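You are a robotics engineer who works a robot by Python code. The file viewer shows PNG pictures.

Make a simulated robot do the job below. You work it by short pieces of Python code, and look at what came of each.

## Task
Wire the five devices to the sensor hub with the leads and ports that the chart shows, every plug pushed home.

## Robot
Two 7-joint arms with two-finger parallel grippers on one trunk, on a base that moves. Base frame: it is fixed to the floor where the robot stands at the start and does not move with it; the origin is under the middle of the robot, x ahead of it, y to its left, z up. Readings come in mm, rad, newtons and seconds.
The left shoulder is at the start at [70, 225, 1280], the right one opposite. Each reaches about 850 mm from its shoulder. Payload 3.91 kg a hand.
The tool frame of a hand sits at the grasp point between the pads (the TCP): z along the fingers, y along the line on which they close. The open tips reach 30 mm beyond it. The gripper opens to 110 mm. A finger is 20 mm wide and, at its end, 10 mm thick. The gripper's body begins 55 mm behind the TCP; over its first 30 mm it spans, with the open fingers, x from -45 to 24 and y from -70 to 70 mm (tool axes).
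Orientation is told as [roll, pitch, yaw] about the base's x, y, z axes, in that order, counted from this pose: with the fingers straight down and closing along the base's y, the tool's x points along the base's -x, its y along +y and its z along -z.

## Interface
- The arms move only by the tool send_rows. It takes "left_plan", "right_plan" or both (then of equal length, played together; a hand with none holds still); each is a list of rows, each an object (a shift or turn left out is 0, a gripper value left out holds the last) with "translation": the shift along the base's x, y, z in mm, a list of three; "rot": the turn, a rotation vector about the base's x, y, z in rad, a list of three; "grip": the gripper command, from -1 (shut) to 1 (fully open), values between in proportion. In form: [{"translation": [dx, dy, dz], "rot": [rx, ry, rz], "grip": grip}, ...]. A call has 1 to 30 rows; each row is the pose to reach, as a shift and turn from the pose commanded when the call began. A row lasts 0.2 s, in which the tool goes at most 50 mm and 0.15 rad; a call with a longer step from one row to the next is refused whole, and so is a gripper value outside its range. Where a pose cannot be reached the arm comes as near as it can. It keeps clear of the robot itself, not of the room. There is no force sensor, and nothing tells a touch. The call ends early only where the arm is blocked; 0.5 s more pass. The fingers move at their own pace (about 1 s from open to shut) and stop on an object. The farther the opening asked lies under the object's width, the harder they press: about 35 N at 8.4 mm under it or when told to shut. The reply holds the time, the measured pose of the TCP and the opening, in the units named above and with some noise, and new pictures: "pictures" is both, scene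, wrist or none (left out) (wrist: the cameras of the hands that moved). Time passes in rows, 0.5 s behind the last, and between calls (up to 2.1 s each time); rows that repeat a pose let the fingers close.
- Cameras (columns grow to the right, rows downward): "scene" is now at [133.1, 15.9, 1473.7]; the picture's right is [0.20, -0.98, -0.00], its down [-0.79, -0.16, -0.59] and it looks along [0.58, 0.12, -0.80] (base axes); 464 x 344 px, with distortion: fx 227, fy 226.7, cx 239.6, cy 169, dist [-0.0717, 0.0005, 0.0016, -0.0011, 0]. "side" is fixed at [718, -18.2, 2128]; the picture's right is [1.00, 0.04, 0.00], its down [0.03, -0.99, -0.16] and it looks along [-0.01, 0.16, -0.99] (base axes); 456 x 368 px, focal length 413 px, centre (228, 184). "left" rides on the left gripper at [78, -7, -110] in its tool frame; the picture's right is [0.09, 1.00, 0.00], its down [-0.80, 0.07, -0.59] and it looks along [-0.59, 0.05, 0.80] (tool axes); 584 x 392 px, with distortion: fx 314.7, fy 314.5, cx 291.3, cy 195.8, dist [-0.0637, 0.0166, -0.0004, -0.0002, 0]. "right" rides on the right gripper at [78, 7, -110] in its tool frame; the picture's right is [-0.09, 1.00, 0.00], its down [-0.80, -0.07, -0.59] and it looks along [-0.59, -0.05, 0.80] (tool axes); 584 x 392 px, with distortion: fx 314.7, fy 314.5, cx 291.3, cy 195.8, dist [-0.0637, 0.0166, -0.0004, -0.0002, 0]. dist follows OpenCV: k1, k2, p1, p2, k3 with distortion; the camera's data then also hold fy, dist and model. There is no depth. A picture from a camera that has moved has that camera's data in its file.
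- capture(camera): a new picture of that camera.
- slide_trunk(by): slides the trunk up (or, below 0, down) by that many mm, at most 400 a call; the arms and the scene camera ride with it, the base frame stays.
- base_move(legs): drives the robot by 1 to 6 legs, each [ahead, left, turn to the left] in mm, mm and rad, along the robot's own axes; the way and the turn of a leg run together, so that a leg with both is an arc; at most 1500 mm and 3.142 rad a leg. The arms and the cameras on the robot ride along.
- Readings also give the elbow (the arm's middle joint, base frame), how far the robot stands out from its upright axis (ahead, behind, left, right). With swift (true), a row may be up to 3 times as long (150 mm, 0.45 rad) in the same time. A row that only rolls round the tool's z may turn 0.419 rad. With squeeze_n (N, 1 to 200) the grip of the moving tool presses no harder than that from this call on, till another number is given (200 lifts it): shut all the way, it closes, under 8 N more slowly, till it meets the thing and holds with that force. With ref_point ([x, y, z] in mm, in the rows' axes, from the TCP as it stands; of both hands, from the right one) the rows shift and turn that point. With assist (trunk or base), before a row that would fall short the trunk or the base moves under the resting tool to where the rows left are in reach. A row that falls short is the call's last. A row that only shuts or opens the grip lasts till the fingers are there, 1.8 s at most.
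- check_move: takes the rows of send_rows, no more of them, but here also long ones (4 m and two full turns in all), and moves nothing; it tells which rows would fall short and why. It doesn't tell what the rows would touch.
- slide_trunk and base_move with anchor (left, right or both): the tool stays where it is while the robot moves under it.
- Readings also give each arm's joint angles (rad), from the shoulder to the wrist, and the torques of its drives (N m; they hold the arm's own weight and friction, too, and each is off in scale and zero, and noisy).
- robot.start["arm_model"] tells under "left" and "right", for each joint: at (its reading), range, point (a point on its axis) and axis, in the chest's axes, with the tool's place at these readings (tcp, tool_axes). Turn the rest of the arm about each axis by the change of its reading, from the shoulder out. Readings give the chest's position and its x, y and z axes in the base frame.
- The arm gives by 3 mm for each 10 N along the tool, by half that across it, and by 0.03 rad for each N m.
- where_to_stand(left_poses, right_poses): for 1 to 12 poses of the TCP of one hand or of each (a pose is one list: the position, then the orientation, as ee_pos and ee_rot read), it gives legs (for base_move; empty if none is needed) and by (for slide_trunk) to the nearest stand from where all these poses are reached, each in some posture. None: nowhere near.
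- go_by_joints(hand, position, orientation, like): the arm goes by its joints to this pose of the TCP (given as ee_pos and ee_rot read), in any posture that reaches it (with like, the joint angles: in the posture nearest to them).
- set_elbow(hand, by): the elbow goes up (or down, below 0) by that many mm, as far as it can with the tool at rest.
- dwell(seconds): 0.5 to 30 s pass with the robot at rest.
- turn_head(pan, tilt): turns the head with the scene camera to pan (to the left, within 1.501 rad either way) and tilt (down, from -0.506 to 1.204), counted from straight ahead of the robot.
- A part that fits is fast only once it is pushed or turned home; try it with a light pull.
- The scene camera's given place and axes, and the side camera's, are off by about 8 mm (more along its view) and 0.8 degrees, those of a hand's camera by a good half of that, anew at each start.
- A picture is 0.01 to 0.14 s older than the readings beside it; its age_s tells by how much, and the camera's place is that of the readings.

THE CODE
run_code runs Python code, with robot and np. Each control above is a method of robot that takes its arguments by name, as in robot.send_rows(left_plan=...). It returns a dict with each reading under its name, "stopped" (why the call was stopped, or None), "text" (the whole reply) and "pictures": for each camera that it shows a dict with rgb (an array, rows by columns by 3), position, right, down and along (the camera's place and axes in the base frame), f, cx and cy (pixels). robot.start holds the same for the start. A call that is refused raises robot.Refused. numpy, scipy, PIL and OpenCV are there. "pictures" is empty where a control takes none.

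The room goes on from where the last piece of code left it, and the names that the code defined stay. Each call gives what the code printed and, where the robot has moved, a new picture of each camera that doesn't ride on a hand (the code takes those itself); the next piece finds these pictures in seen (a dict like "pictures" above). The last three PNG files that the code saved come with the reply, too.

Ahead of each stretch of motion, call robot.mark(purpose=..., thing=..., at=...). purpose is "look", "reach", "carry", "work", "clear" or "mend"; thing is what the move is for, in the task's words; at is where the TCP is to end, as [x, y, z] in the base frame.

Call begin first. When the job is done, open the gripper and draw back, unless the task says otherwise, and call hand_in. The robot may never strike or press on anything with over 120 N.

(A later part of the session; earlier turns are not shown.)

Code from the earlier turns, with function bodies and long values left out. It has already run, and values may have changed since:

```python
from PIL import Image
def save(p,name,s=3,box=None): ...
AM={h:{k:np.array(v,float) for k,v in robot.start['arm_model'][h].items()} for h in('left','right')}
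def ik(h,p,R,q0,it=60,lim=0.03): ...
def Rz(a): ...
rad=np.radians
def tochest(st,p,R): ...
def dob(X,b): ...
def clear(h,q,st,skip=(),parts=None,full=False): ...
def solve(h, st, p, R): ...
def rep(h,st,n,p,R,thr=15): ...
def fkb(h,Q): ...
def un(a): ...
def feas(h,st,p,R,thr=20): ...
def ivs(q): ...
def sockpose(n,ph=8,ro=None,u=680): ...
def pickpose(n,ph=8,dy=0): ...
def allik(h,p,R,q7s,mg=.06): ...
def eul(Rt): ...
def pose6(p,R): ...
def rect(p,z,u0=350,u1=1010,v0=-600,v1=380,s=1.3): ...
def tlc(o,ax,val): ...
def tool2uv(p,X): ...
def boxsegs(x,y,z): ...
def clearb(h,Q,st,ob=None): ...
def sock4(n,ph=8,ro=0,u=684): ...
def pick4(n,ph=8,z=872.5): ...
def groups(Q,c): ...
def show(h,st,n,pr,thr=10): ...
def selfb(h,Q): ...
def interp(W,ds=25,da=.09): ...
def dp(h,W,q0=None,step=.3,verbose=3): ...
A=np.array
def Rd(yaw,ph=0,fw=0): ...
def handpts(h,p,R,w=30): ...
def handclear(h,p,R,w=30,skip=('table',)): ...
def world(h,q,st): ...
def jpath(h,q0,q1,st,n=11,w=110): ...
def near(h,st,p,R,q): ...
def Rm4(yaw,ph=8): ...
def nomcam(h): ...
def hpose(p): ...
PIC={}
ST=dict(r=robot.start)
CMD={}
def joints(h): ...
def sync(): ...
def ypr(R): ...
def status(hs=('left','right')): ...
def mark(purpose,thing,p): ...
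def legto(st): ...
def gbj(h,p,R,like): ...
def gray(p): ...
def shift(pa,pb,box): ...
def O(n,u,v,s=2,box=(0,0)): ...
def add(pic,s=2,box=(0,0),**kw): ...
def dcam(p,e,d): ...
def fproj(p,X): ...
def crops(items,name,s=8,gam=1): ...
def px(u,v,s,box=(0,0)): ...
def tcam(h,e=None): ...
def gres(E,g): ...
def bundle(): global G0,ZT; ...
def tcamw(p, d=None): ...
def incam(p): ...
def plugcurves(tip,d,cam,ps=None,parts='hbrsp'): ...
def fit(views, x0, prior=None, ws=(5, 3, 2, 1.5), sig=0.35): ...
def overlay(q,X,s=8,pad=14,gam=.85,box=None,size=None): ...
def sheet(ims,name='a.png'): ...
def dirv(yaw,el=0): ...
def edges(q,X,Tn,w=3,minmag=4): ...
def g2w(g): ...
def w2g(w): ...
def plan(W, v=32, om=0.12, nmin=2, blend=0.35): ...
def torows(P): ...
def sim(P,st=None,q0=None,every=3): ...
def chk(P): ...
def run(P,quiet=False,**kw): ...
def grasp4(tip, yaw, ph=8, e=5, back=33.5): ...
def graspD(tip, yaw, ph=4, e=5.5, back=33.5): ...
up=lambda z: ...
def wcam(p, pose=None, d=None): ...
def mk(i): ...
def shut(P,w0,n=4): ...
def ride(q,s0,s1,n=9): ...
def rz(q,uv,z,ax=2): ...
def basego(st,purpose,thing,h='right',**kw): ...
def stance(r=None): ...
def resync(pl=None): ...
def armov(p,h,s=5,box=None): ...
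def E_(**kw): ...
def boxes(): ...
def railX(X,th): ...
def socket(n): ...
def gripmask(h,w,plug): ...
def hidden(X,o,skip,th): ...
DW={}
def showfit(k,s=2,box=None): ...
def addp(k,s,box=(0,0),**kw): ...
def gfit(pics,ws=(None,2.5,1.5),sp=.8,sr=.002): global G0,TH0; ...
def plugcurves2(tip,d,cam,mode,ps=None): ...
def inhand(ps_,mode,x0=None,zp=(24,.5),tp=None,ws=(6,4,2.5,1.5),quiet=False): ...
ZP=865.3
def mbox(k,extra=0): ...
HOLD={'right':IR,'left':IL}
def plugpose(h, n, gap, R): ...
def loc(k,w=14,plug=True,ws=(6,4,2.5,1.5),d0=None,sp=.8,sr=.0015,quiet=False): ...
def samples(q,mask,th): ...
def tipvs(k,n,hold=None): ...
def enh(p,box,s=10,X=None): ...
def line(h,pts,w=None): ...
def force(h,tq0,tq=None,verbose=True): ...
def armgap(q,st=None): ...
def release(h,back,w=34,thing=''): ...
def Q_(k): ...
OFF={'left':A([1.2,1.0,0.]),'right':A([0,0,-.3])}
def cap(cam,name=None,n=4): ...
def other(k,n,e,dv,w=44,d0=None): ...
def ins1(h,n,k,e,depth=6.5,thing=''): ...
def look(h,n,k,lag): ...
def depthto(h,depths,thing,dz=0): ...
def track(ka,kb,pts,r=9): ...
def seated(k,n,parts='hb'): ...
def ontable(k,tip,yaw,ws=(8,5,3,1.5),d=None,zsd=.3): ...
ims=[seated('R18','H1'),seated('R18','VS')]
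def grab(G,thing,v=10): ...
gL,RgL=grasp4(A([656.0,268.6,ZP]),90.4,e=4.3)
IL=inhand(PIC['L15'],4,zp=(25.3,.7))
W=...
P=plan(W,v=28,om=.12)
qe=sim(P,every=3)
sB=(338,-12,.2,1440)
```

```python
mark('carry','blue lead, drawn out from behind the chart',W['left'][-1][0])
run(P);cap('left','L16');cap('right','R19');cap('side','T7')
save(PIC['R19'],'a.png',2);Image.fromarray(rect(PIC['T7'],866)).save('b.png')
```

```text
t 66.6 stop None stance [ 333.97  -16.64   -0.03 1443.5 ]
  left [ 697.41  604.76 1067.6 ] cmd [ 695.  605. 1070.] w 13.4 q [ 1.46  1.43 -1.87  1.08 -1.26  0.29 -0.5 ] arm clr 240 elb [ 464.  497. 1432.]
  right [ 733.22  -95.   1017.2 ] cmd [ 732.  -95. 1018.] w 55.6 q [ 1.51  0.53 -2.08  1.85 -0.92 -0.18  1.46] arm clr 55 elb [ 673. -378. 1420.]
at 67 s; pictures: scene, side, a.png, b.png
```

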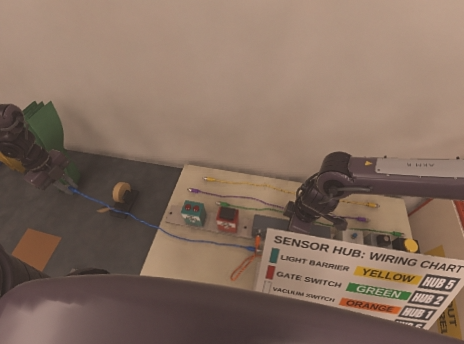

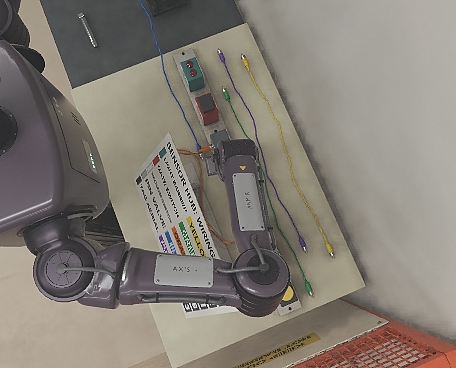

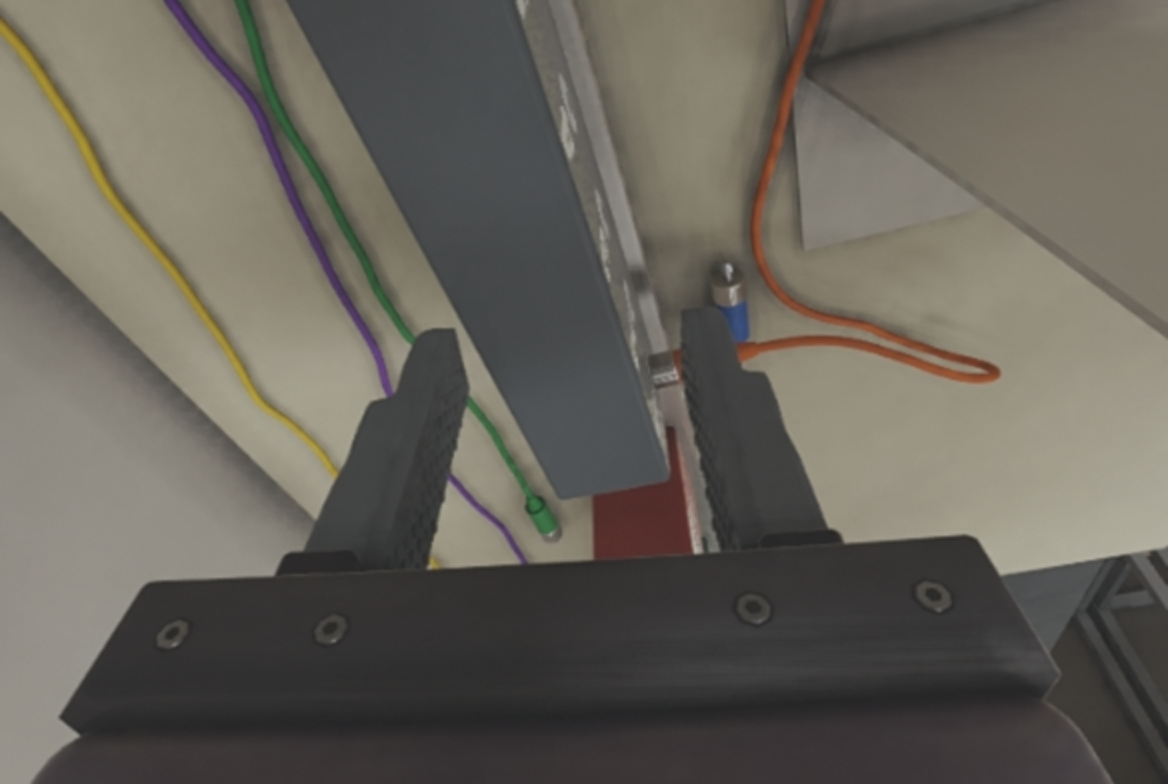

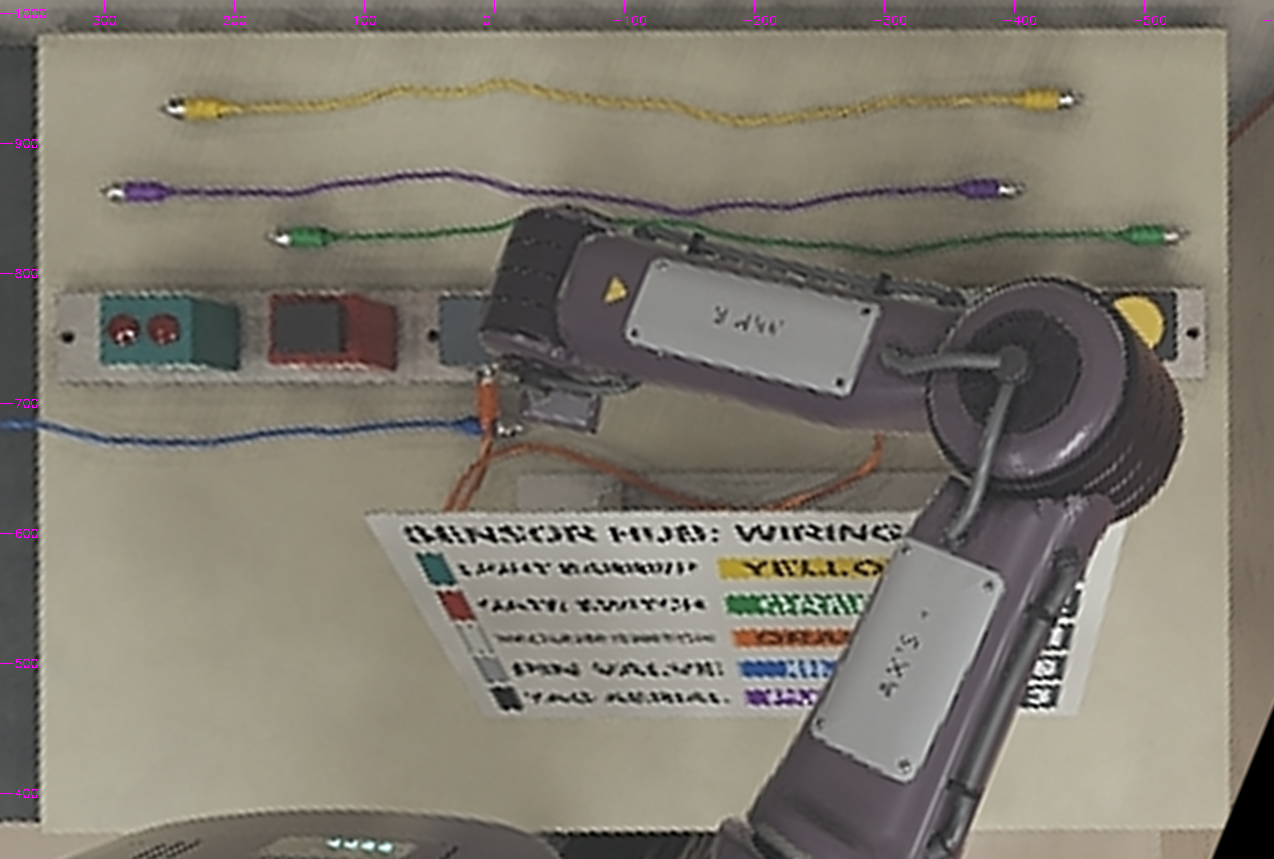

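```python
def legto(st):
    x,y,hd=ST['r']['robot x, y, heading'];s=stance();d=Rz(-s[2])@A([st[0]-s[0],st[1]-s[1],0]);th=st[2]-s[2]
    d=Rz(-th/2)@d/np.sinc(th/2/np.pi);return [float(d[0]),float(d[1]),float(th)]
def basego(st,purpose,thing,h='right',**kw):
    s0=stance();leg=legto(st);p=CMD[h][0]
    mark(purpose,thing,p if kw.get('anchor') in(h,'both') else Rz(st[2]-s0[2])@(p-[s0[0],s0[1],0])+[st[0],st[1],0])
    ST['r']=r=robot.base_move(legs=[leg],**kw)
    for k in OFF: OFF[k]=np.zeros(3)
    resync();print(r['text'] if r['stopped'] else '',leg,r['robot x, y, heading']);status()
basego(sB,'reach','blue lead, right plug')
cap('left','L17');cap('right','R20');cap('side','T8')
save(PIC['R20'],'a.png',2);Image.fromarray(rect(PIC['T8'],866)).save('b.png')
```

```text
[4.47763109893208, 4.224053873398863, 0.20060123098738455] [314.9, 123.8, 0.614]
t 68.2 stop None stance [ 336.82   -9.9    11.27 1443.5 ]
  left [ 570.82  670.   1067.8 ] cmd [ 570.95  669.07 1068.62] w 13.4 q [ 1.46  1.43 -1.87  1.08 -1.26  0.3  -0.5 ] arm clr 366 elb [ 363.  520. 1430.]
  right [ 742.83   -9.68 1017.9 ] cmd [ 743.68  -10.63 1018.16] w 55.6 q [ 1.51  0.52 -2.08  1.85 -0.92 -0.18  1.46] arm clr 70 elb [ 736. -300. 1419.]
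at 68 s; pictures: scene, side, a.png, b.png
```

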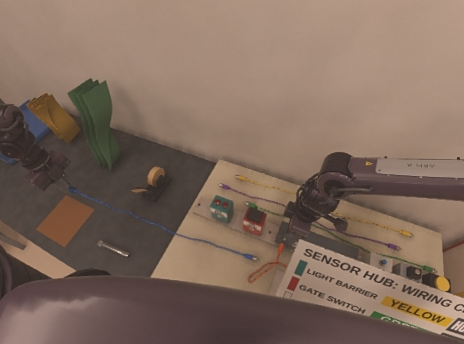

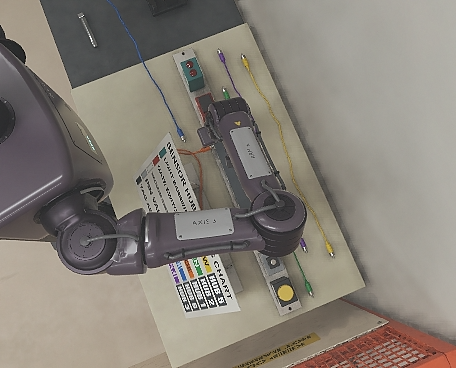

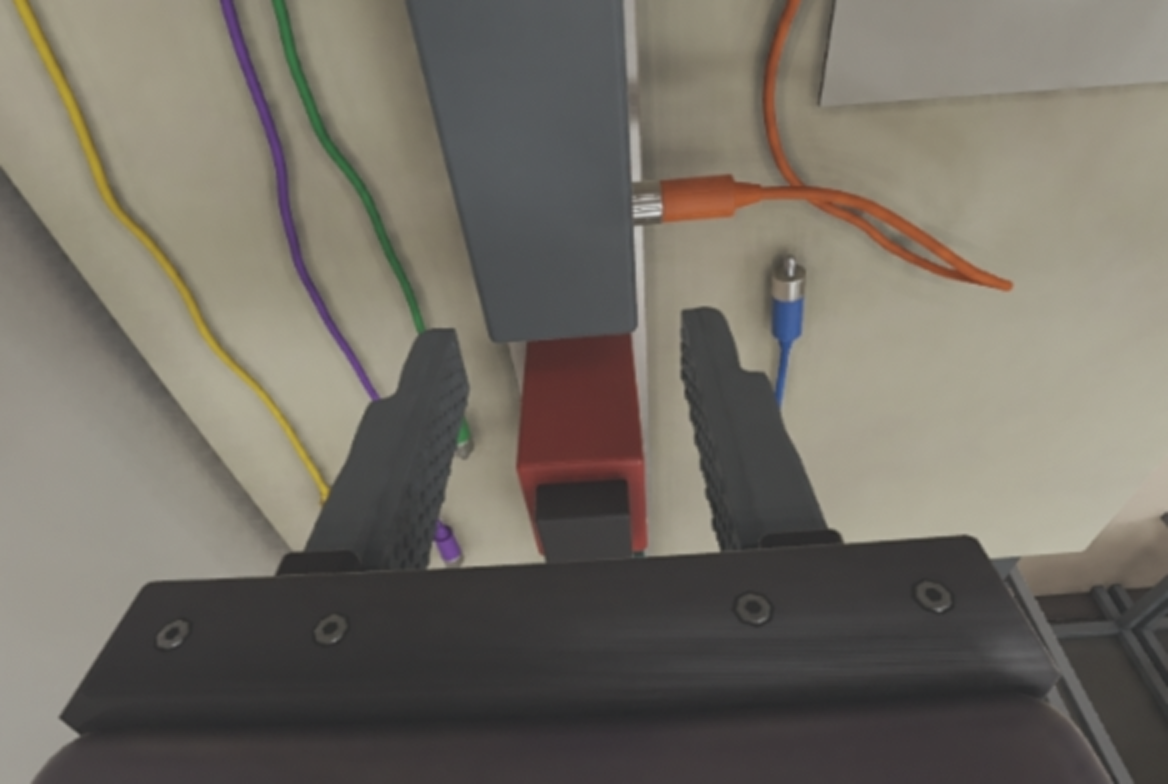

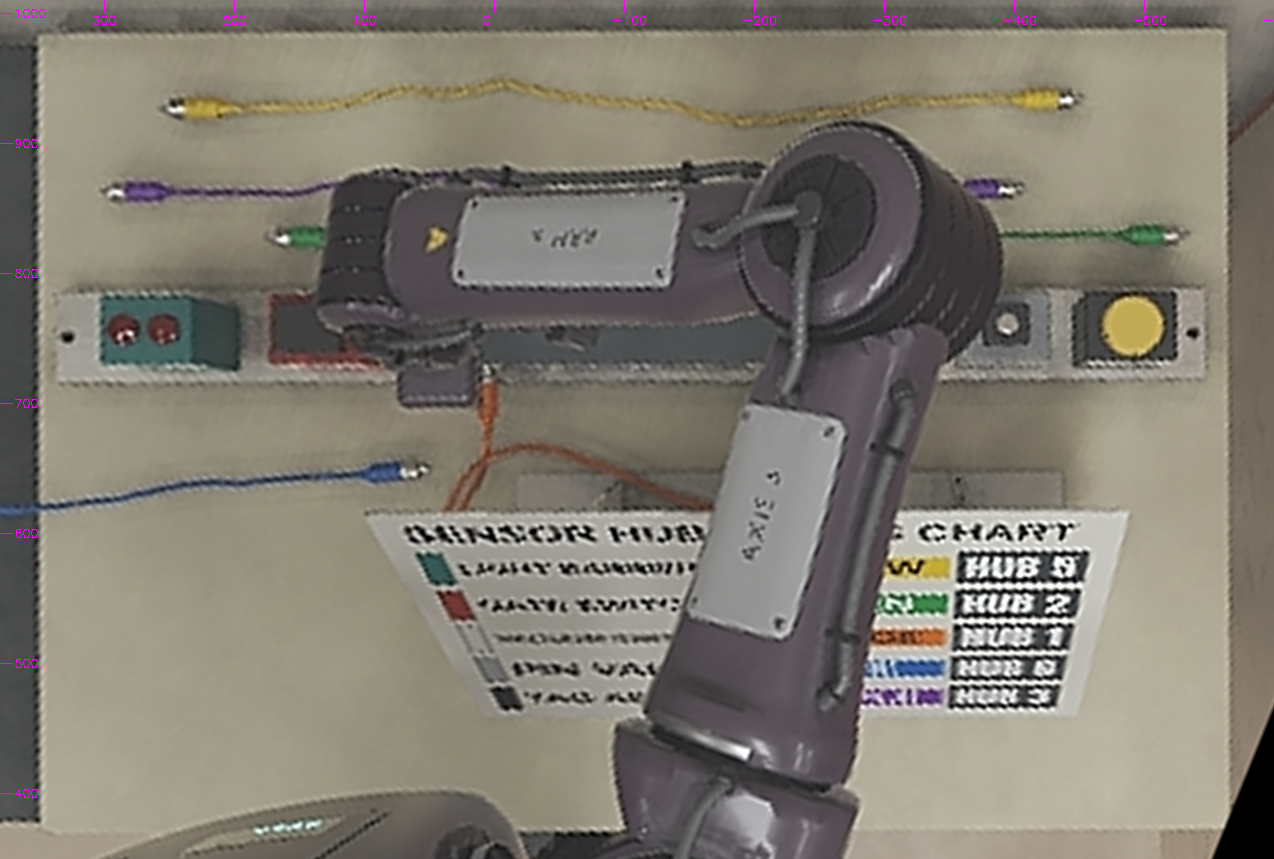

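```python
loc('R20',56,False,ws=(5,3,1.5),sp=1.5)
q=Q_('R20');t=rz(q,px(790,254,2),ZP);print(t)
tipR,yw=ontable('R20',t,-86,d=DW['R20']);sheet([ontable.im])
OFF['right']=DW['R20'][:3]*.7
gR,RgR=grasp4(tipR+[8,0,0]-OFF['right'],yw,ph=4,e=4.8,back=35)
W={'right':[(A([690,65,1000.]),Rm4(-88,5),50),(gR+up(55),RgR,46),(gR+up(24),RgR,46)]}
P=plan(W,v=24,om=.12);qe=sim(P,every=2);chk(P)
q2,ok=ik('right',*tochest(stance(),gR,RgR),qe['right']);print(q2,clearb('right',q2[None],stance()),handclear('right',gR,RgR,46));show('right',stance(),'pick',(gR,RgR),0)
R=Rm4(0,4);p=socket('PV')-[39,0,0]-R[:,2]*25;show('right',stance(),'PV',(p,R),0)
```

```text
R20 d [-0.61 -1.38  0.22] [-0.   -0.   -0.03] sd [0.14 0.43 0.43] 78 med 0.24 read-cmd [-0.85  0.96 -0.26] cam-cmd [ 0.85 -0.96  0.26]
[649.56  49.34 865.3 ]
R20 tip [649.77  49.93 865.31] yaw -84.5 rms 0.14
   r 0 [ 741.   -7. 1017.] [ 1.51  0.51 -2.07  1.84 -0.93 -0.18  1.46]  arm 69 self 180 (37, 'hub')
   r 2 [ 718.   25. 1010.] [ 1.47  0.38 -2.06  1.81 -0.96 -0.2   1.55]  arm 51 self 171 (28, 'hub')
   r 4 [689.  62. 995.] [ 1.42  0.23 -2.05  1.73 -1.   -0.23  1.62]  arm 40 self 165 (6, 'GS')
   r 6 [663.  80. 957.] [ 1.33  0.12 -2.09  1.64 -0.96 -0.27  1.6 ]  arm 30 self 149 (23, 'GS')
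   r 8 [655.  84. 919.] [ 1.25  0.06 -2.14  1.53 -0.9  -0.29  1.55]  arm 18 self 138 (17, 'GS')
   r 9 [655.  84. 914.] [ 1.24  0.06 -2.15  1.52 -0.89 -0.29  1.54]  arm 17 self 137 (14, 'GS')
right 10 rows; min arm 17 (6, 'GS') margin 0.42
every row is in reach
[ 1.19  0.04 -2.18  1.44 -0.84 -0.29  1.5 ] [15.44] (11, 'GS')
   right pick q7 -2.0..-1.9 [-0.17 -0.34 -0.56  1.39  1.06 -1.2  -1.97] c 2 mg 0.06
   right pick q7 1.3..1.8 [ 1.12  0.09 -2.06  1.42 -0.91 -0.36  1.41] c 19 mg 0.49
   right PV q7 -1.2..-1.1 [ 1.51  1.4  -2.45  1.77 -0.71 -0.14 -1.07] c 13 mg 0.12
   right PV q7 -0.1..0.4 [ 1.35 -0.07  2.25  1.74  0.92 -0.26  0.13] c 32 mg 0.32
at 68 s; pictures: scene, side, a.png
```

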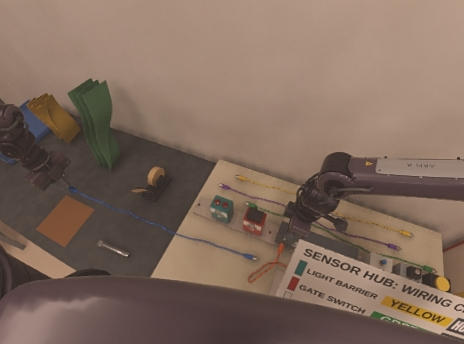

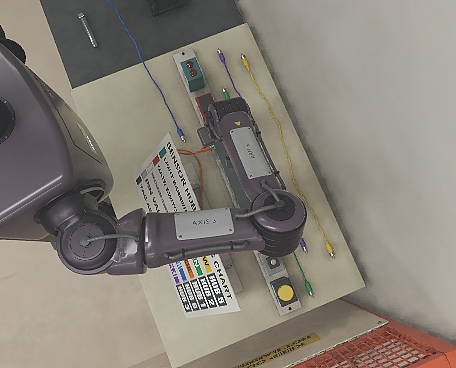

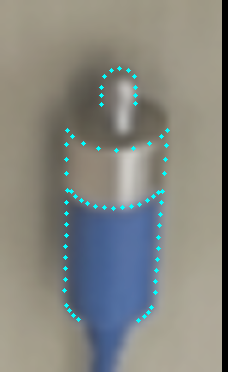

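```python
W={'right':[(A([682,62,1014.]),Rm4(-88,5),48),(gR+up(58),RgR,46),(gR+up(24),RgR,46)]}
P=plan(W,v=24,om=.12);qe=sim(P,every=0)
mark('reach','blue lead, right plug',gR)
run(P);cap('right','R21')
t2,yw2=ontable('R21',tipR,yw);ontable('R21',tipR,yw,zsd=5);print(PIC['R21']['read'][0]-PIC['R21']['pose'][0])
save(PIC['R21'],'a.png',2)
```

```text
right 11 rows; min arm 17 (14, 'GS') margin 0.42
t 71.2 stop None stance [ 336.71  -10.4    11.26 1443.4 ]
  right [654.95  84.25 913.1 ] cmd [655.    83.99 914.29] w 46.3 q [ 1.24  0.06 -2.14  1.52 -0.89 -0.3   1.54] arm clr 16 elb [ 726. -168. 1335.]
Traceback (most recent call last):
  File "code75", line 6, in <module>
    t2,yw2=ontable('R21',tipR,yw);ontable('R21',tipR,yw,zsd=5);print(PIC['R21']['read'][0]-PIC['R21']['pose'][0])
           ~~~~~~~^^^^^^^^^^^^^^^
  File "code69", line 10, in ontable
    ontable.im=overlay(q,plugcurves(x[:3],dirv(x[3]),q['position'])[0],6,10);print(k,'tip',x[:3],'yaw %.1f'%np.degrees(x[3]),'rms %.2f'%fit.rms);return x[:3],np.degrees(x[3])
               ~~~~~~~^^^^^^^^^^^^^^^^^^^^^^^^^^^^^^^^^^^^^^^^^^^^^^^^^^^^^^
  File "code29", line 60, in overlay
    im=cv2.resize(q['rgb'][b[1]:b[3],b[0]:b[2]],None,fx=s,fy=s,interpolation=cv2.INTER_CUBIC);im=np.ascontiguousarray((255*(im/255.)**gam).astype(np.uint8))
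cv2.error: OpenCV(4.12.0) /io/opencv/modules/imgproc/src/resize.cpp:4208: error: (-215:Assertion failed) !ssize.empty() in function 'resize'
at 72 s; pictures: scene, side
```

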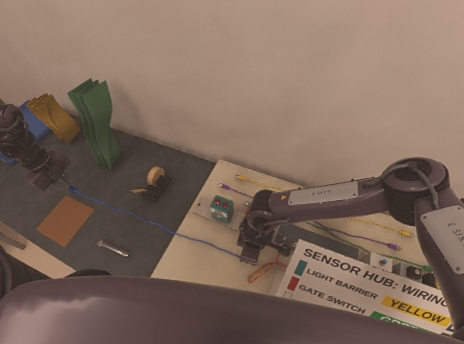

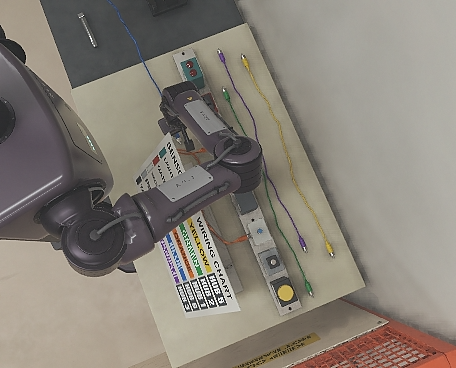

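```python
q=wcam(PIC['R21']);Image.fromarray(overlay(q,plugcurves(tipR,dirv(rad(yw)),q['position'])[0],3,box=(120,0,480,280))).save('a.png')
```

```text
at 72 s; pictures: a.png
```

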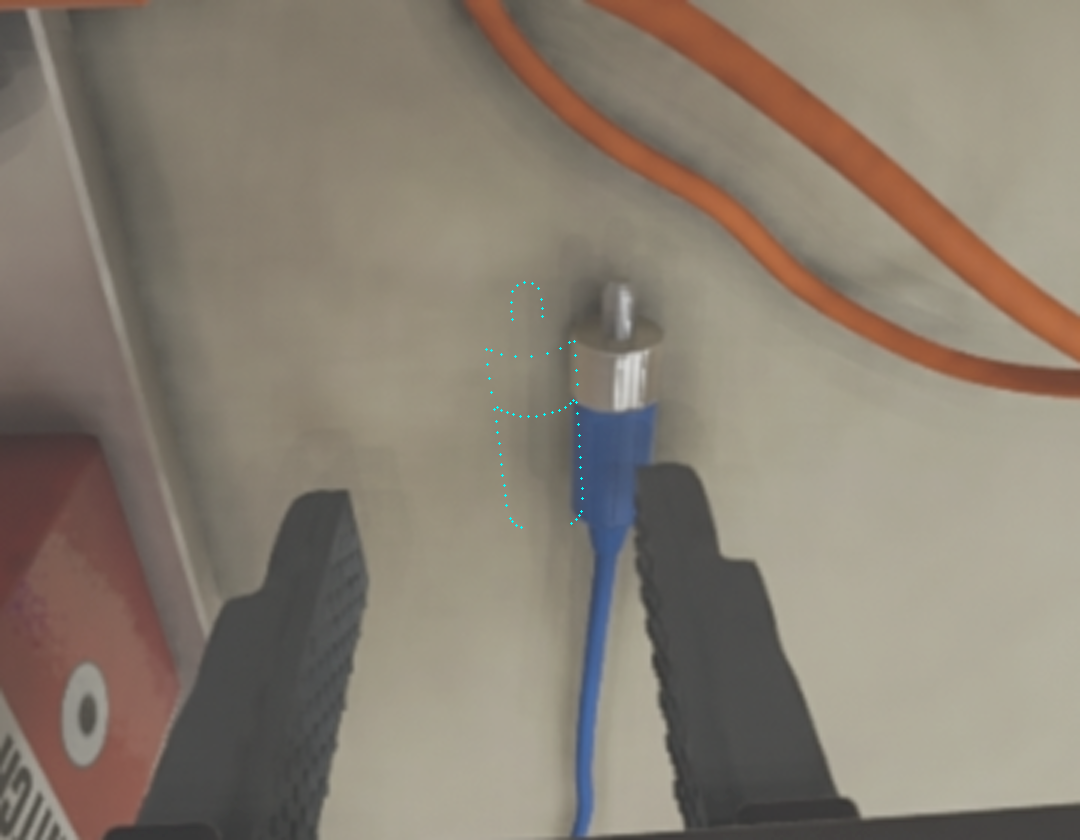

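```python
p=cap('right','R22');print(shift(PIC['R21'],p,(305,88,345,150)))
loc('R22',46,False,ws=(4,2.5,1.5));q=Q_('R22');t=rz(q,px(620,280,3,(120,0)),ZP);print(t)
tipR,yw=ontable('R22',t,-89,d=DW['R22'],ws=(4,3,1.5));sheet([ontable.im])
```

```text
[0.06 0.02]
R22 d [ 0.57 -0.56 -0.19] [0.02 0.04 0.02] sd [0.11 0.09 0.2 ] 63 med 0.30 read-cmd [ 0.38  1.23 -1.35] cam-cmd [ 1.02  0.99 -0.86]
[634.79  48.75 865.3 ]
R22 tip [635.02  48.59 865.2 ] yaw -88.1 rms 0.21
at 72 s; pictures: a.png
```

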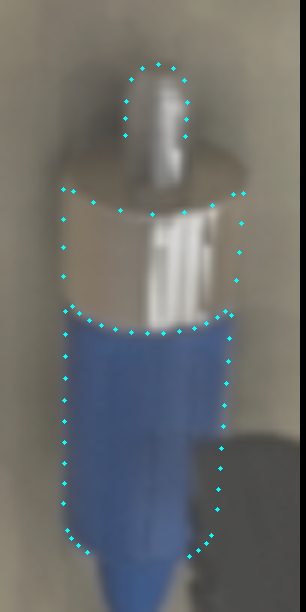

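```python
off=OFF['right']+DW['R22'][:3]
gR,RgR=grasp4(tipR+[18,0,0]-off,-87.5,ph=4,e=4.8,back=35);print(gR)
mark('reach','blue lead, right plug',gR)
run({'right':[(*CMD['right'],66)]},quiet=True);print(ST['r']['right_gripper_width'])
P=plan({'right':[(gR,RgR,None)]},v=10);p,R,w=P['right'][-1];P['right']+=[(p,R,45),(p,R,25),(p,R,0)]
run(P)
cap('right','R23');IR=inhand(PIC['R23'],4,zp=(25.3,.7),tp=(-4,3),ws=(10,6,4,2.5,1.5));sheet(inhand.ims);HOLD['right']=IR
```

```text
[651.42  83.33 890.37]
65.2
t 75.2 stop None stance [ 335.96  -10.61   11.26 1445.  ]
  right [651.02  83.05 890.7 ] cmd [651.42  83.33 890.37] w 13.2 q [ 1.18  0.04 -2.15  1.45 -0.86 -0.32  1.55] arm clr 12 elb [ 717. -165. 1321.]
right centre [ 2.28  0.14 24.12] yaw,tilt [-0.5  -5.03] tip [35.15 -0.15 21.22] sd [0.41 0.16 0.57] [0.42 0.62] rms 0.18
at 75 s; pictures: scene, side, a.png
```

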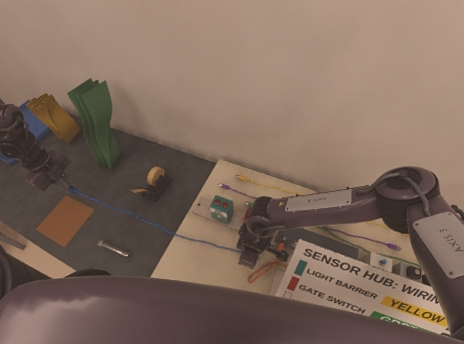

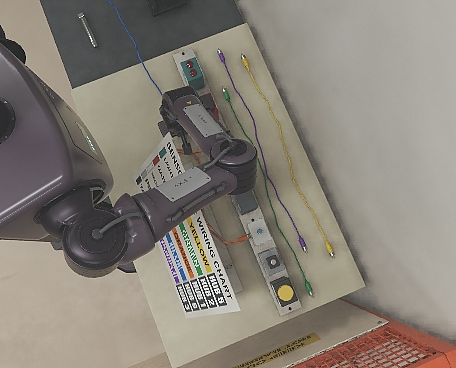

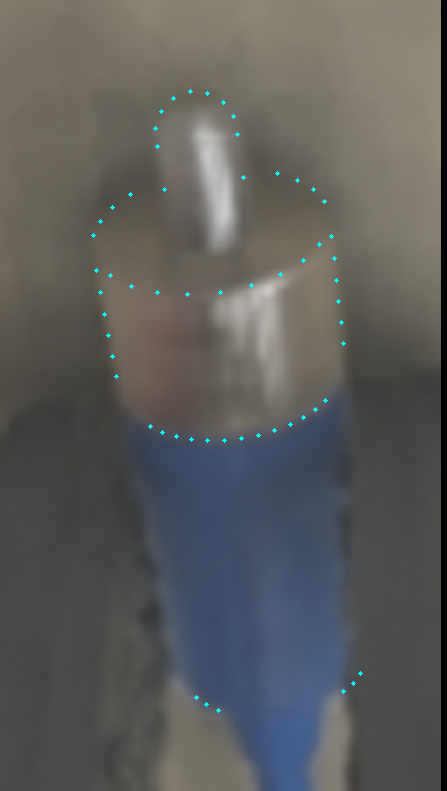

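```python
Q7f=np.arange(-1.8,1.8,.025)
def best(h,st,p,R):
    Q=allik(h,*tochest(st,p,R),Q7f,.03);Q=Q[(Q[:,2]<-1.3)&(Q[:,0]>.6)&(Q[:,3]>.35)]
    if not len(Q): return -99,None
    c=np.minimum(clearb(h,Q,st),selfb(h,Q));r=AM[h]['range'];mg=np.minimum(Q-r[:,0],r[:,1]-Q).min(1);s=np.minimum(c,mg*150);i=s.argmax();return s[i],Q[i]
def sp4(n,ph,gap=4):
    R=Rm4(0,ph);return socket(n)-[35+gap,0,0]-R[:,2]*25,R
TIP={'yelL':(927,255,90),'purL':(862,299,90),'greL':(838,174,90),'yelR':(934,-452,-90),'purR':(865,-408,-90),'greR':(840,-533,-90)}
def pk4(n,ph): u,v,y=TIP[n];return grasp4(A([u,v,ZP]),y,ph,back=35)
TG=[('right','PV',sp4('PV',5)),('left','H6',sp4('H6',9)),('left','yelL',pk4('yelL',4)),('right','yelR',pk4('yelR',7)),('left','LB',sp4('LB',4)),('right','H5',sp4('H5',7)),
    ('left','purL',pk4('purL',7)),('right','purR',pk4('purR',6)),('left','H3',sp4('H3',7)),('right','TA',sp4('TA',6)),('left','greL',pk4('greL',3)),('right','greR',pk4('greR',3)),('left','GS',sp4('GS',3)),('right','H2',sp4('H2',3))]
print(' '*26,' '.join('%4s'%t[1] for t in TG))
for z in(1440,1385):
  for hd in(.1,0,-.12,-.25):
    for v0 in(-20,-55,-90,-125):
        st=(345,v0,hd,z);print('%-26s'%str(st),' '.join('%4d'%best(h,st,*pr)[0] for h,n,pr in TG))
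```

```text
PV   H6 yelL yelR   LB   H5 purL purR   H3   TA greL greR   GS   H2
(345, -20, 0.1, 1440)        15  -99  -99   22   73   45   87   58   34   28   82   49   70   34
(345, -55, 0.1, 1440)        19  -99  -99   22   75   46   88   61   36    6   84   59   70   34
(345, -90, 0.1, 1440)         8    8  -99   22   76   46   87   66   37  -18   85   42   73   32
(345, -125, 0.1, 1440)        1   24  -99   22   77   46   83   59   37  -43   87   20   75   29
(345, -20, 0, 1440)          15  -99   29  -99   76   40   86   52   41   26   86   39   71   31
(345, -55, 0, 1440)          18    9   29  -99   79   41   88   53   42    8   87   50   72   29
(345, -90, 0, 1440)          13   27   29   20   82   42   90   55   44  -14   90   48   75   27
(345, -125, 0, 1440)          7   40   29   22   83   41   91   60   44  -38   90   26   79   26
(345, -20, -0.12, 1440)      12   14   29  -99   84   34   84   38   43   23   89   23   75   23
(345, -55, -0.12, 1440)      15   33   29  -99   83   34   87   41   46   13   93   34   75   22
(345, -90, -0.12, 1440)      19   45   29  -99   87   35   89   44   47   -8   94   47   80   21
(345, -125, -0.12, 1440)     12   47   29  -99   90   35   90   47   49  -30   95   37   81   17
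(345, -20, -0.25, 1440)       9   39   27  -99   85   26   83   15   46   17   91  -99   79   15
(345, -55, -0.25, 1440)      12   45   28  -99   88   26   86   22   48   22   93    8   83   13
(345, -90, -0.25, 1440)      16   47   29  -99   92   26   88   26   50    4   96   22   82   10
(345, -125, -0.25, 1440)     18   50   29  -99   98   25   90   27   52  -16   99   37   83   -4
(345, -20, 0.1, 1385)         0  -99   30   23   61   41   81   46   31   22   76   42   63   29
(345, -55, 0.1, 1385)         6  -99   30   23   64   42   81   48   33   -9   76   48   63   28
(345, -90, 0.1, 1385)        -9   13   30   23   64   40   81   57   34  -38   79   24   62   28
(345, -125, 0.1, 1385)      -18   28   30   23   63   40   81   43   36  -64   79    1   63   25
(345, -20, 0, 1385)           1  -99   30   15   62   37   84   41   33   21   77   36   62   24
(345, -55, 0, 1385)           8   16   30   23   65   37   84   43   36   -7   79   49   63   24
(345, -90, 0, 1385)           0   32   30   23   65   37   84   48   37  -33   81   29   66   22
(345, -125, 0, 1385)        -13   37   30   23   63   36   84   48   39  -56   81    9   64   20
(345, -20, -0.12, 1385)       5   20   28  -99   65   30   83   33   35   20   80   24   64   19
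(345, -55, -0.12, 1385)       9   36   29  -99   66   31   85   35   38    2   81   36   63   19
(345, -90, -0.12, 1385)       9   37   30    4   70   31   87   38   39  -24   82   39   65   16
(345, -125, -0.12, 1385)      6   40   30   11   69   31   87   44   41  -44   84   19   65   15
(345, -20, -0.25, 1385)       3   36   25  -99   62   22   82   20   38   18   84    6   63   13
(345, -55, -0.25, 1385)       7   38   26  -99   64   23   84   25   40   13   87   18   60   12
(345, -90, -0.25, 1385)      10   41   27  -99  -99   23   87   26   43   -7   85   33   59   10
(345, -125, -0.25, 1385)     12   43   29  -99   76   22   89   28   44  -29   88   34   60    1
at 75 s; pictures: none, as the robot has not moved
```

```python
sC=(345,-84,-.01,1442)
W1={'right':[(gR+A([2,4,45]),RgR,None),(A([668,84,1000.]),Rm4(-75,5),None),(A([690,70,1040.]),Rm4(-45,6),None)],
    'left':[(A([570,660,1068.]),Rm4(91),None),(A([565,650,1065.]),Rm4(91),None),(A([552,632,1060.]),Rm4(91),None)]}
P=plan(W1,v=26,om=.12);qe=sim(P,every=3);print([round(np.linalg.norm(a[0]-b[0])) for a,b in zip(P['left'],P['right'])]);ride(qe,stance(),sC,5)
def virt(q,st):
    global CMD
    keep=dict(CMD)
    for h in q: CMD[h]=world(h,q[h],st)[:2]
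    return keep
keep=virt(qe,sC)
Rr=Rm4(0.2,5);pr_=plugpose('right','PV',6,Rr)
W2={'right':[(A([700,-220,1040.]),Rm4(-25,8),None),(A([692,-370,1020.]),Rm4(0,8),None),(pr_+up(45),Rm4(0,6),None),(pr_,Rr,None)],
    'left':[(A([665,350,1050.]),Rm4(75),None),(A([645,195,1040.]),Rm4(70),None),(A([640,175,1035.]),Rm4(70),None),(A([640,170,1030.]),Rm4(70),None)]}
P2=plan(W2,v=28,om=.12);sim(P2,sC,qe,2);print([round(np.linalg.norm(a[0]-b[0])) for a,b in zip(P2['left'],P2['right'])]);CMD.update(keep)
print(best('right',sC,pr_,Rr))
```

```text
r 0 [652.  84. 895.] [ 1.18  0.05 -2.15  1.45 -0.86 -0.31  1.54]  arm 13 self 129 (14, 'GS')
   r 3 [659.  86. 961.] [ 1.32  0.1  -2.08  1.63 -0.97 -0.27  1.56]  arm 32 self 148 (38, 'topGS')
   r 6 [ 676.   79. 1015.] [ 1.48  0.16 -2.06  1.74 -1.   -0.14  1.29]  arm 54 self 160 (32, 'topGS')
   r 9 [ 689.   71. 1038.] [ 1.58  0.18 -2.08  1.77 -0.99 -0.03  0.99]  arm 59 self 166 (34, 'topGS')
   r 10 [ 690.   70. 1040.] [ 1.58  0.19 -2.08  1.77 -0.99 -0.02  0.97]  arm 60 self 166 (35, 'topGS')
right 11 rows; min arm 13 (14, 'GS') margin 0.42
   l 0 [ 571.  668. 1069.] [ 1.45  1.41 -1.87  1.07 -1.26  0.31 -0.49]  arm 362 self 283 (146, 'folders')
   l 3 [ 568.  656. 1067.] [ 1.45  1.45 -1.87  1.15 -1.24  0.28 -0.46]  arm 368 self 285 (154, 'folders')
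   l 6 [ 560.  643. 1063.] [ 1.44  1.5  -1.87  1.24 -1.22  0.25 -0.42]  arm 378 self 288 (166, 'folders')
   l 9 [ 553.  633. 1060.] [ 1.44  1.54 -1.87  1.31 -1.21  0.23 -0.39]  arm 387 self 289 (171, 'tape')
   l 10 [ 552.  632. 1060.] [ 1.44  1.54 -1.87  1.31 -1.21  0.23 -0.39]  arm 387 self 289 (171, 'tape')
left 11 rows; min arm 362 (146, 'folders') margin 0.21
[615, 606, 594, 587, 582, 579, 578, 578, 579, 579, 579]
r [ 690.   70. 1040.] arm 60 (35, 'topGS') l [ 552.  632. 1060.] arm 387 (171, 'tape')
r [ 696.   33. 1039.] arm 44 (48, 'topGS') l [ 587.  602. 1059.] arm 352 (141, 'tape')
r [ 701.   -4. 1039.] arm 41 (51, 'chart') l [ 622.  570. 1059.] arm 318 (118, 'tape')
r [ 705.  -41. 1038.] arm 44 (48, 'gusL') l [ 655.  536. 1058.] arm 284 (102, 'tape')
r [ 708.  -78. 1037.] arm 47 (38, 'gusL') l [ 688.  501. 1057.] arm 251 (98, 'tape')
   r 0 [ 708.  -83. 1037.] [ 1.59  0.2  -2.08  1.78 -0.98 -0.02  0.94]  arm 47 self 167 (38, 'gusL')
   r 2 [ 705. -123. 1038.] [ 1.64  0.3  -2.15  1.86 -0.94 -0.    0.74]  arm 48 self 170 (54, 'gusL')
   r 4 [ 703. -173. 1039.] [ 1.7   0.43 -2.23  1.94 -0.9   0.02  0.48]  arm 50 self 171 (58, 'hub')
   r 6 [ 700. -224. 1038.] [ 1.76  0.54 -2.33  1.98 -0.87  0.04  0.2 ]  arm 51 self 174 (57, 'VS')
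   r 8 [ 697. -275. 1033.] [ 1.81  0.65 -2.44  2.   -0.85  0.04 -0.07]  arm 50 self 176 (45, 'VS')
   r 10 [ 694. -327. 1026.] [ 1.85  0.75 -2.54  2.   -0.83  0.04 -0.35]  arm 46 self 189 (41, 'VS')
   r 12 [ 690. -375. 1006.] [ 1.8   0.89 -2.54  1.94 -0.86 -0.02 -0.65]  arm 16 self 209 (33, 'PV')
   r 14 [ 686. -385.  954.] [ 1.64  0.87 -2.54  1.84 -0.73 -0.09 -0.71]  arm 20 self 212 (21, 'topPV')
   r 16 [ 686. -385.  932.] [ 1.57  0.84 -2.53  1.79 -0.68 -0.11 -0.72]  arm 24 self 212 (17, 'topTA')
right 17 rows; min arm 14 (17, 'topTA') margin 0.03
   l 0 [ 687.  495. 1057.] [ 1.44  1.55 -1.87  1.34 -1.2   0.22 -0.38]  arm 253 self 289 (98, 'tape')
   l 2 [ 681.  453. 1055.] [ 1.44  1.6  -1.87  1.53 -1.18  0.16 -0.27]  arm 264 self 290 (115, 'tape')
   l 4 [ 673.  399. 1052.] [ 1.43  1.63 -1.87  1.73 -1.16  0.08 -0.14]  arm 271 self 291 (142, 'LB')
   l 6 [ 665.  346. 1050.] [ 1.42  1.62 -1.89  1.89 -1.13  0.01 -0.02]  arm 274 self 272 (101, 'LB')
   l 8 [ 658.  293. 1046.] [ 1.41  1.58 -1.91  2.02 -1.11 -0.07  0.11]  arm 275 self 227 (77, 'LB')
   l 10 [ 651.  239. 1043.] [ 1.39  1.49 -1.92  2.12 -1.08 -0.14  0.25]  arm 239 self 187 (72, 'LB')
   l 12 [ 643.  189. 1038.] [ 1.37  1.37 -1.93  2.19 -1.07 -0.22  0.4 ]  arm 187 self 154 (75, 'LB')
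   l 14 [ 640.  172. 1032.] [ 1.35  1.31 -1.94  2.2  -1.05 -0.25  0.45]  arm 171 self 145 (77, 'LB')
   l 16 [ 640.  170. 1030.] [ 1.34  1.3  -1.94  2.2  -1.04 -0.26  0.45]  arm 168 self 144 (77, 'LB')
left 17 rows; min arm 168 (71, 'LB') margin 0.26
[579, 578, 576, 575, 574, 572, 571, 570, 570, 569, 568, 568, 566, 565, 565, 565, 566]
(np.float64(15.06181144513107), array([ 1.5 ,  0.9 , -2.41,  1.78, -0.75, -0.14, -0.78]))
at 75 s; pictures: none, as the robot has not moved
```

```python
def scanq3(h,st,p,R,q3s=(-2.1,-2.25,-2.38,-2.52)):
    Q=allik(h,*tochest(st,p,R),np.arange(-1.8,1.8,.004),.01);Q=Q[(Q[:,2]<-1.3)&(Q[:,0]>.3)];o=[]
    for a in q3s:
        q=Q[np.abs(Q[:,2]-a).argmin()][None];o.append('%.2f: f%d c%d'%(q[0,2],clearb(h,q,st,('fence',))[0],clearb(h,q,st,('chart',))[0]))
    return '  '.join(o)
for st in[(345,-84,0,1442),(345,-55,-.12,1442),(345,-40,-.12,1442),(345,-35,-.2,1442),(345,-30,0,1442)]:
    print(st,'H6',best('left',st,*sp4('H6',9))[0].round())
    for dz in(50,0): print('   ',dz,scanq3('right',st,pr_+up(dz),Rm4(0,5+dz/25)))
```

```text
(345, -84, 0, 1442) H6 24.0
    50 -2.10: f-11 c40  -2.24: f-6 c39  -2.38: f0 c36  -2.52: f11 c34
    0 -2.09: f-2 c9  -2.25: f4 c14  -2.38: f11 c19  -2.52: f23 c24
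(345, -55, -0.12, 1442) H6 33.0
    50 -2.10: f12 c35  -2.25: f18 c35  -2.38: f26 c33  -2.52: f37 c29
    0 -2.10: f20 c0  -2.25: f27 c6  -2.38: f35 c12  -2.52: f47 c16
(345, -40, -0.12, 1442) H6 25.0
    50 -2.10: f22 c34  -2.24: f27 c36  -2.38: f34 c33  -2.52: f45 c30
    0 -2.10: f31 c-1  -2.24: f36 c4  -2.38: f44 c10  -2.52: f55 c15
(345, -35, -0.2, 1442) H6 38.0
    50 -2.10: f31 c32  -2.25: f37 c34  -2.38: f45 c31  -2.52: f57 c26
    0 -2.10: f40 c-4  -2.25: f46 c2  -2.38: f54 c8  -2.52: f66 c11
Traceback (most recent call last):
  File "code81", line 8, in <module>
    print(st,'H6',best('left',st,*sp4('H6',9))[0].round())
                  ^^^^^^^^^^^^^^^^^^^^^^^^^^^^^^^^^^^^^
AttributeError: 'int' object has no attribute 'round'
at 75 s; pictures: none, as the robot has not moved
```

```python
sC=(345,-58,-.10,1442)
W1['right'][-1]=(A([692,74,1040.]),Rm4(-45,6),None)
P=plan(W1,v=26,om=.12)
mark('carry','blue lead',W1['right'][-1][0]);run(P)
cap('right','R24');inhand(PIC['R24'],4,x0=IR[0],zp=(24.5,.7),tp=(-4.5,3))
ride({h:joints(h) for h in CMD},stance(),sC,5)
```

```text
t 78.5 stop None stance [ 336.76  -10.53   11.26 1446.9 ]
  right [ 693.47   74.12 1039.9 ] cmd [ 692.   74. 1040.] w 13.2 q [ 1.59  0.17 -2.08  1.76 -0.98 -0.02  0.97] arm clr 64 elb [ 744. -199. 1445.]
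  left [ 553.75  629.44 1060.9 ] cmd [ 552.  632. 1060.] w 13.4 q [ 1.43  1.55 -1.85  1.34 -1.21  0.22 -0.39] arm clr 390 elb [ 325.  519. 1438.]
right centre [ 1.48 -0.27 25.42] yaw,tilt [ 0.52 -4.62] tip [34.37  0.03 22.76] sd [0.28 0.12 0.45] [0.31 0.45] rms 0.33
l [ 551.  630. 1064.] arm 390 (174, 'tape') r [ 691.   75. 1042.] arm 64 (36, 'topGS')
l [ 600.  600. 1063.] arm 341 (135, 'tape') r [ 699.   36. 1040.] arm 46 (45, 'topGS')
l [ 647.  567. 1062.] arm 294 (109, 'tape') r [ 704.   -2. 1039.] arm 43 (52, 'chart')
l [ 693.  531. 1061.] arm 248 (100, 'tape') r [ 708.  -41. 1038.] arm 45 (51, 'gusL')
l [ 737.  492. 1059.] arm 204 (100, 'tape') r [ 709.  -80. 1037.] arm 45 (38, 'gusL')
at 79 s; pictures: scene, side
```

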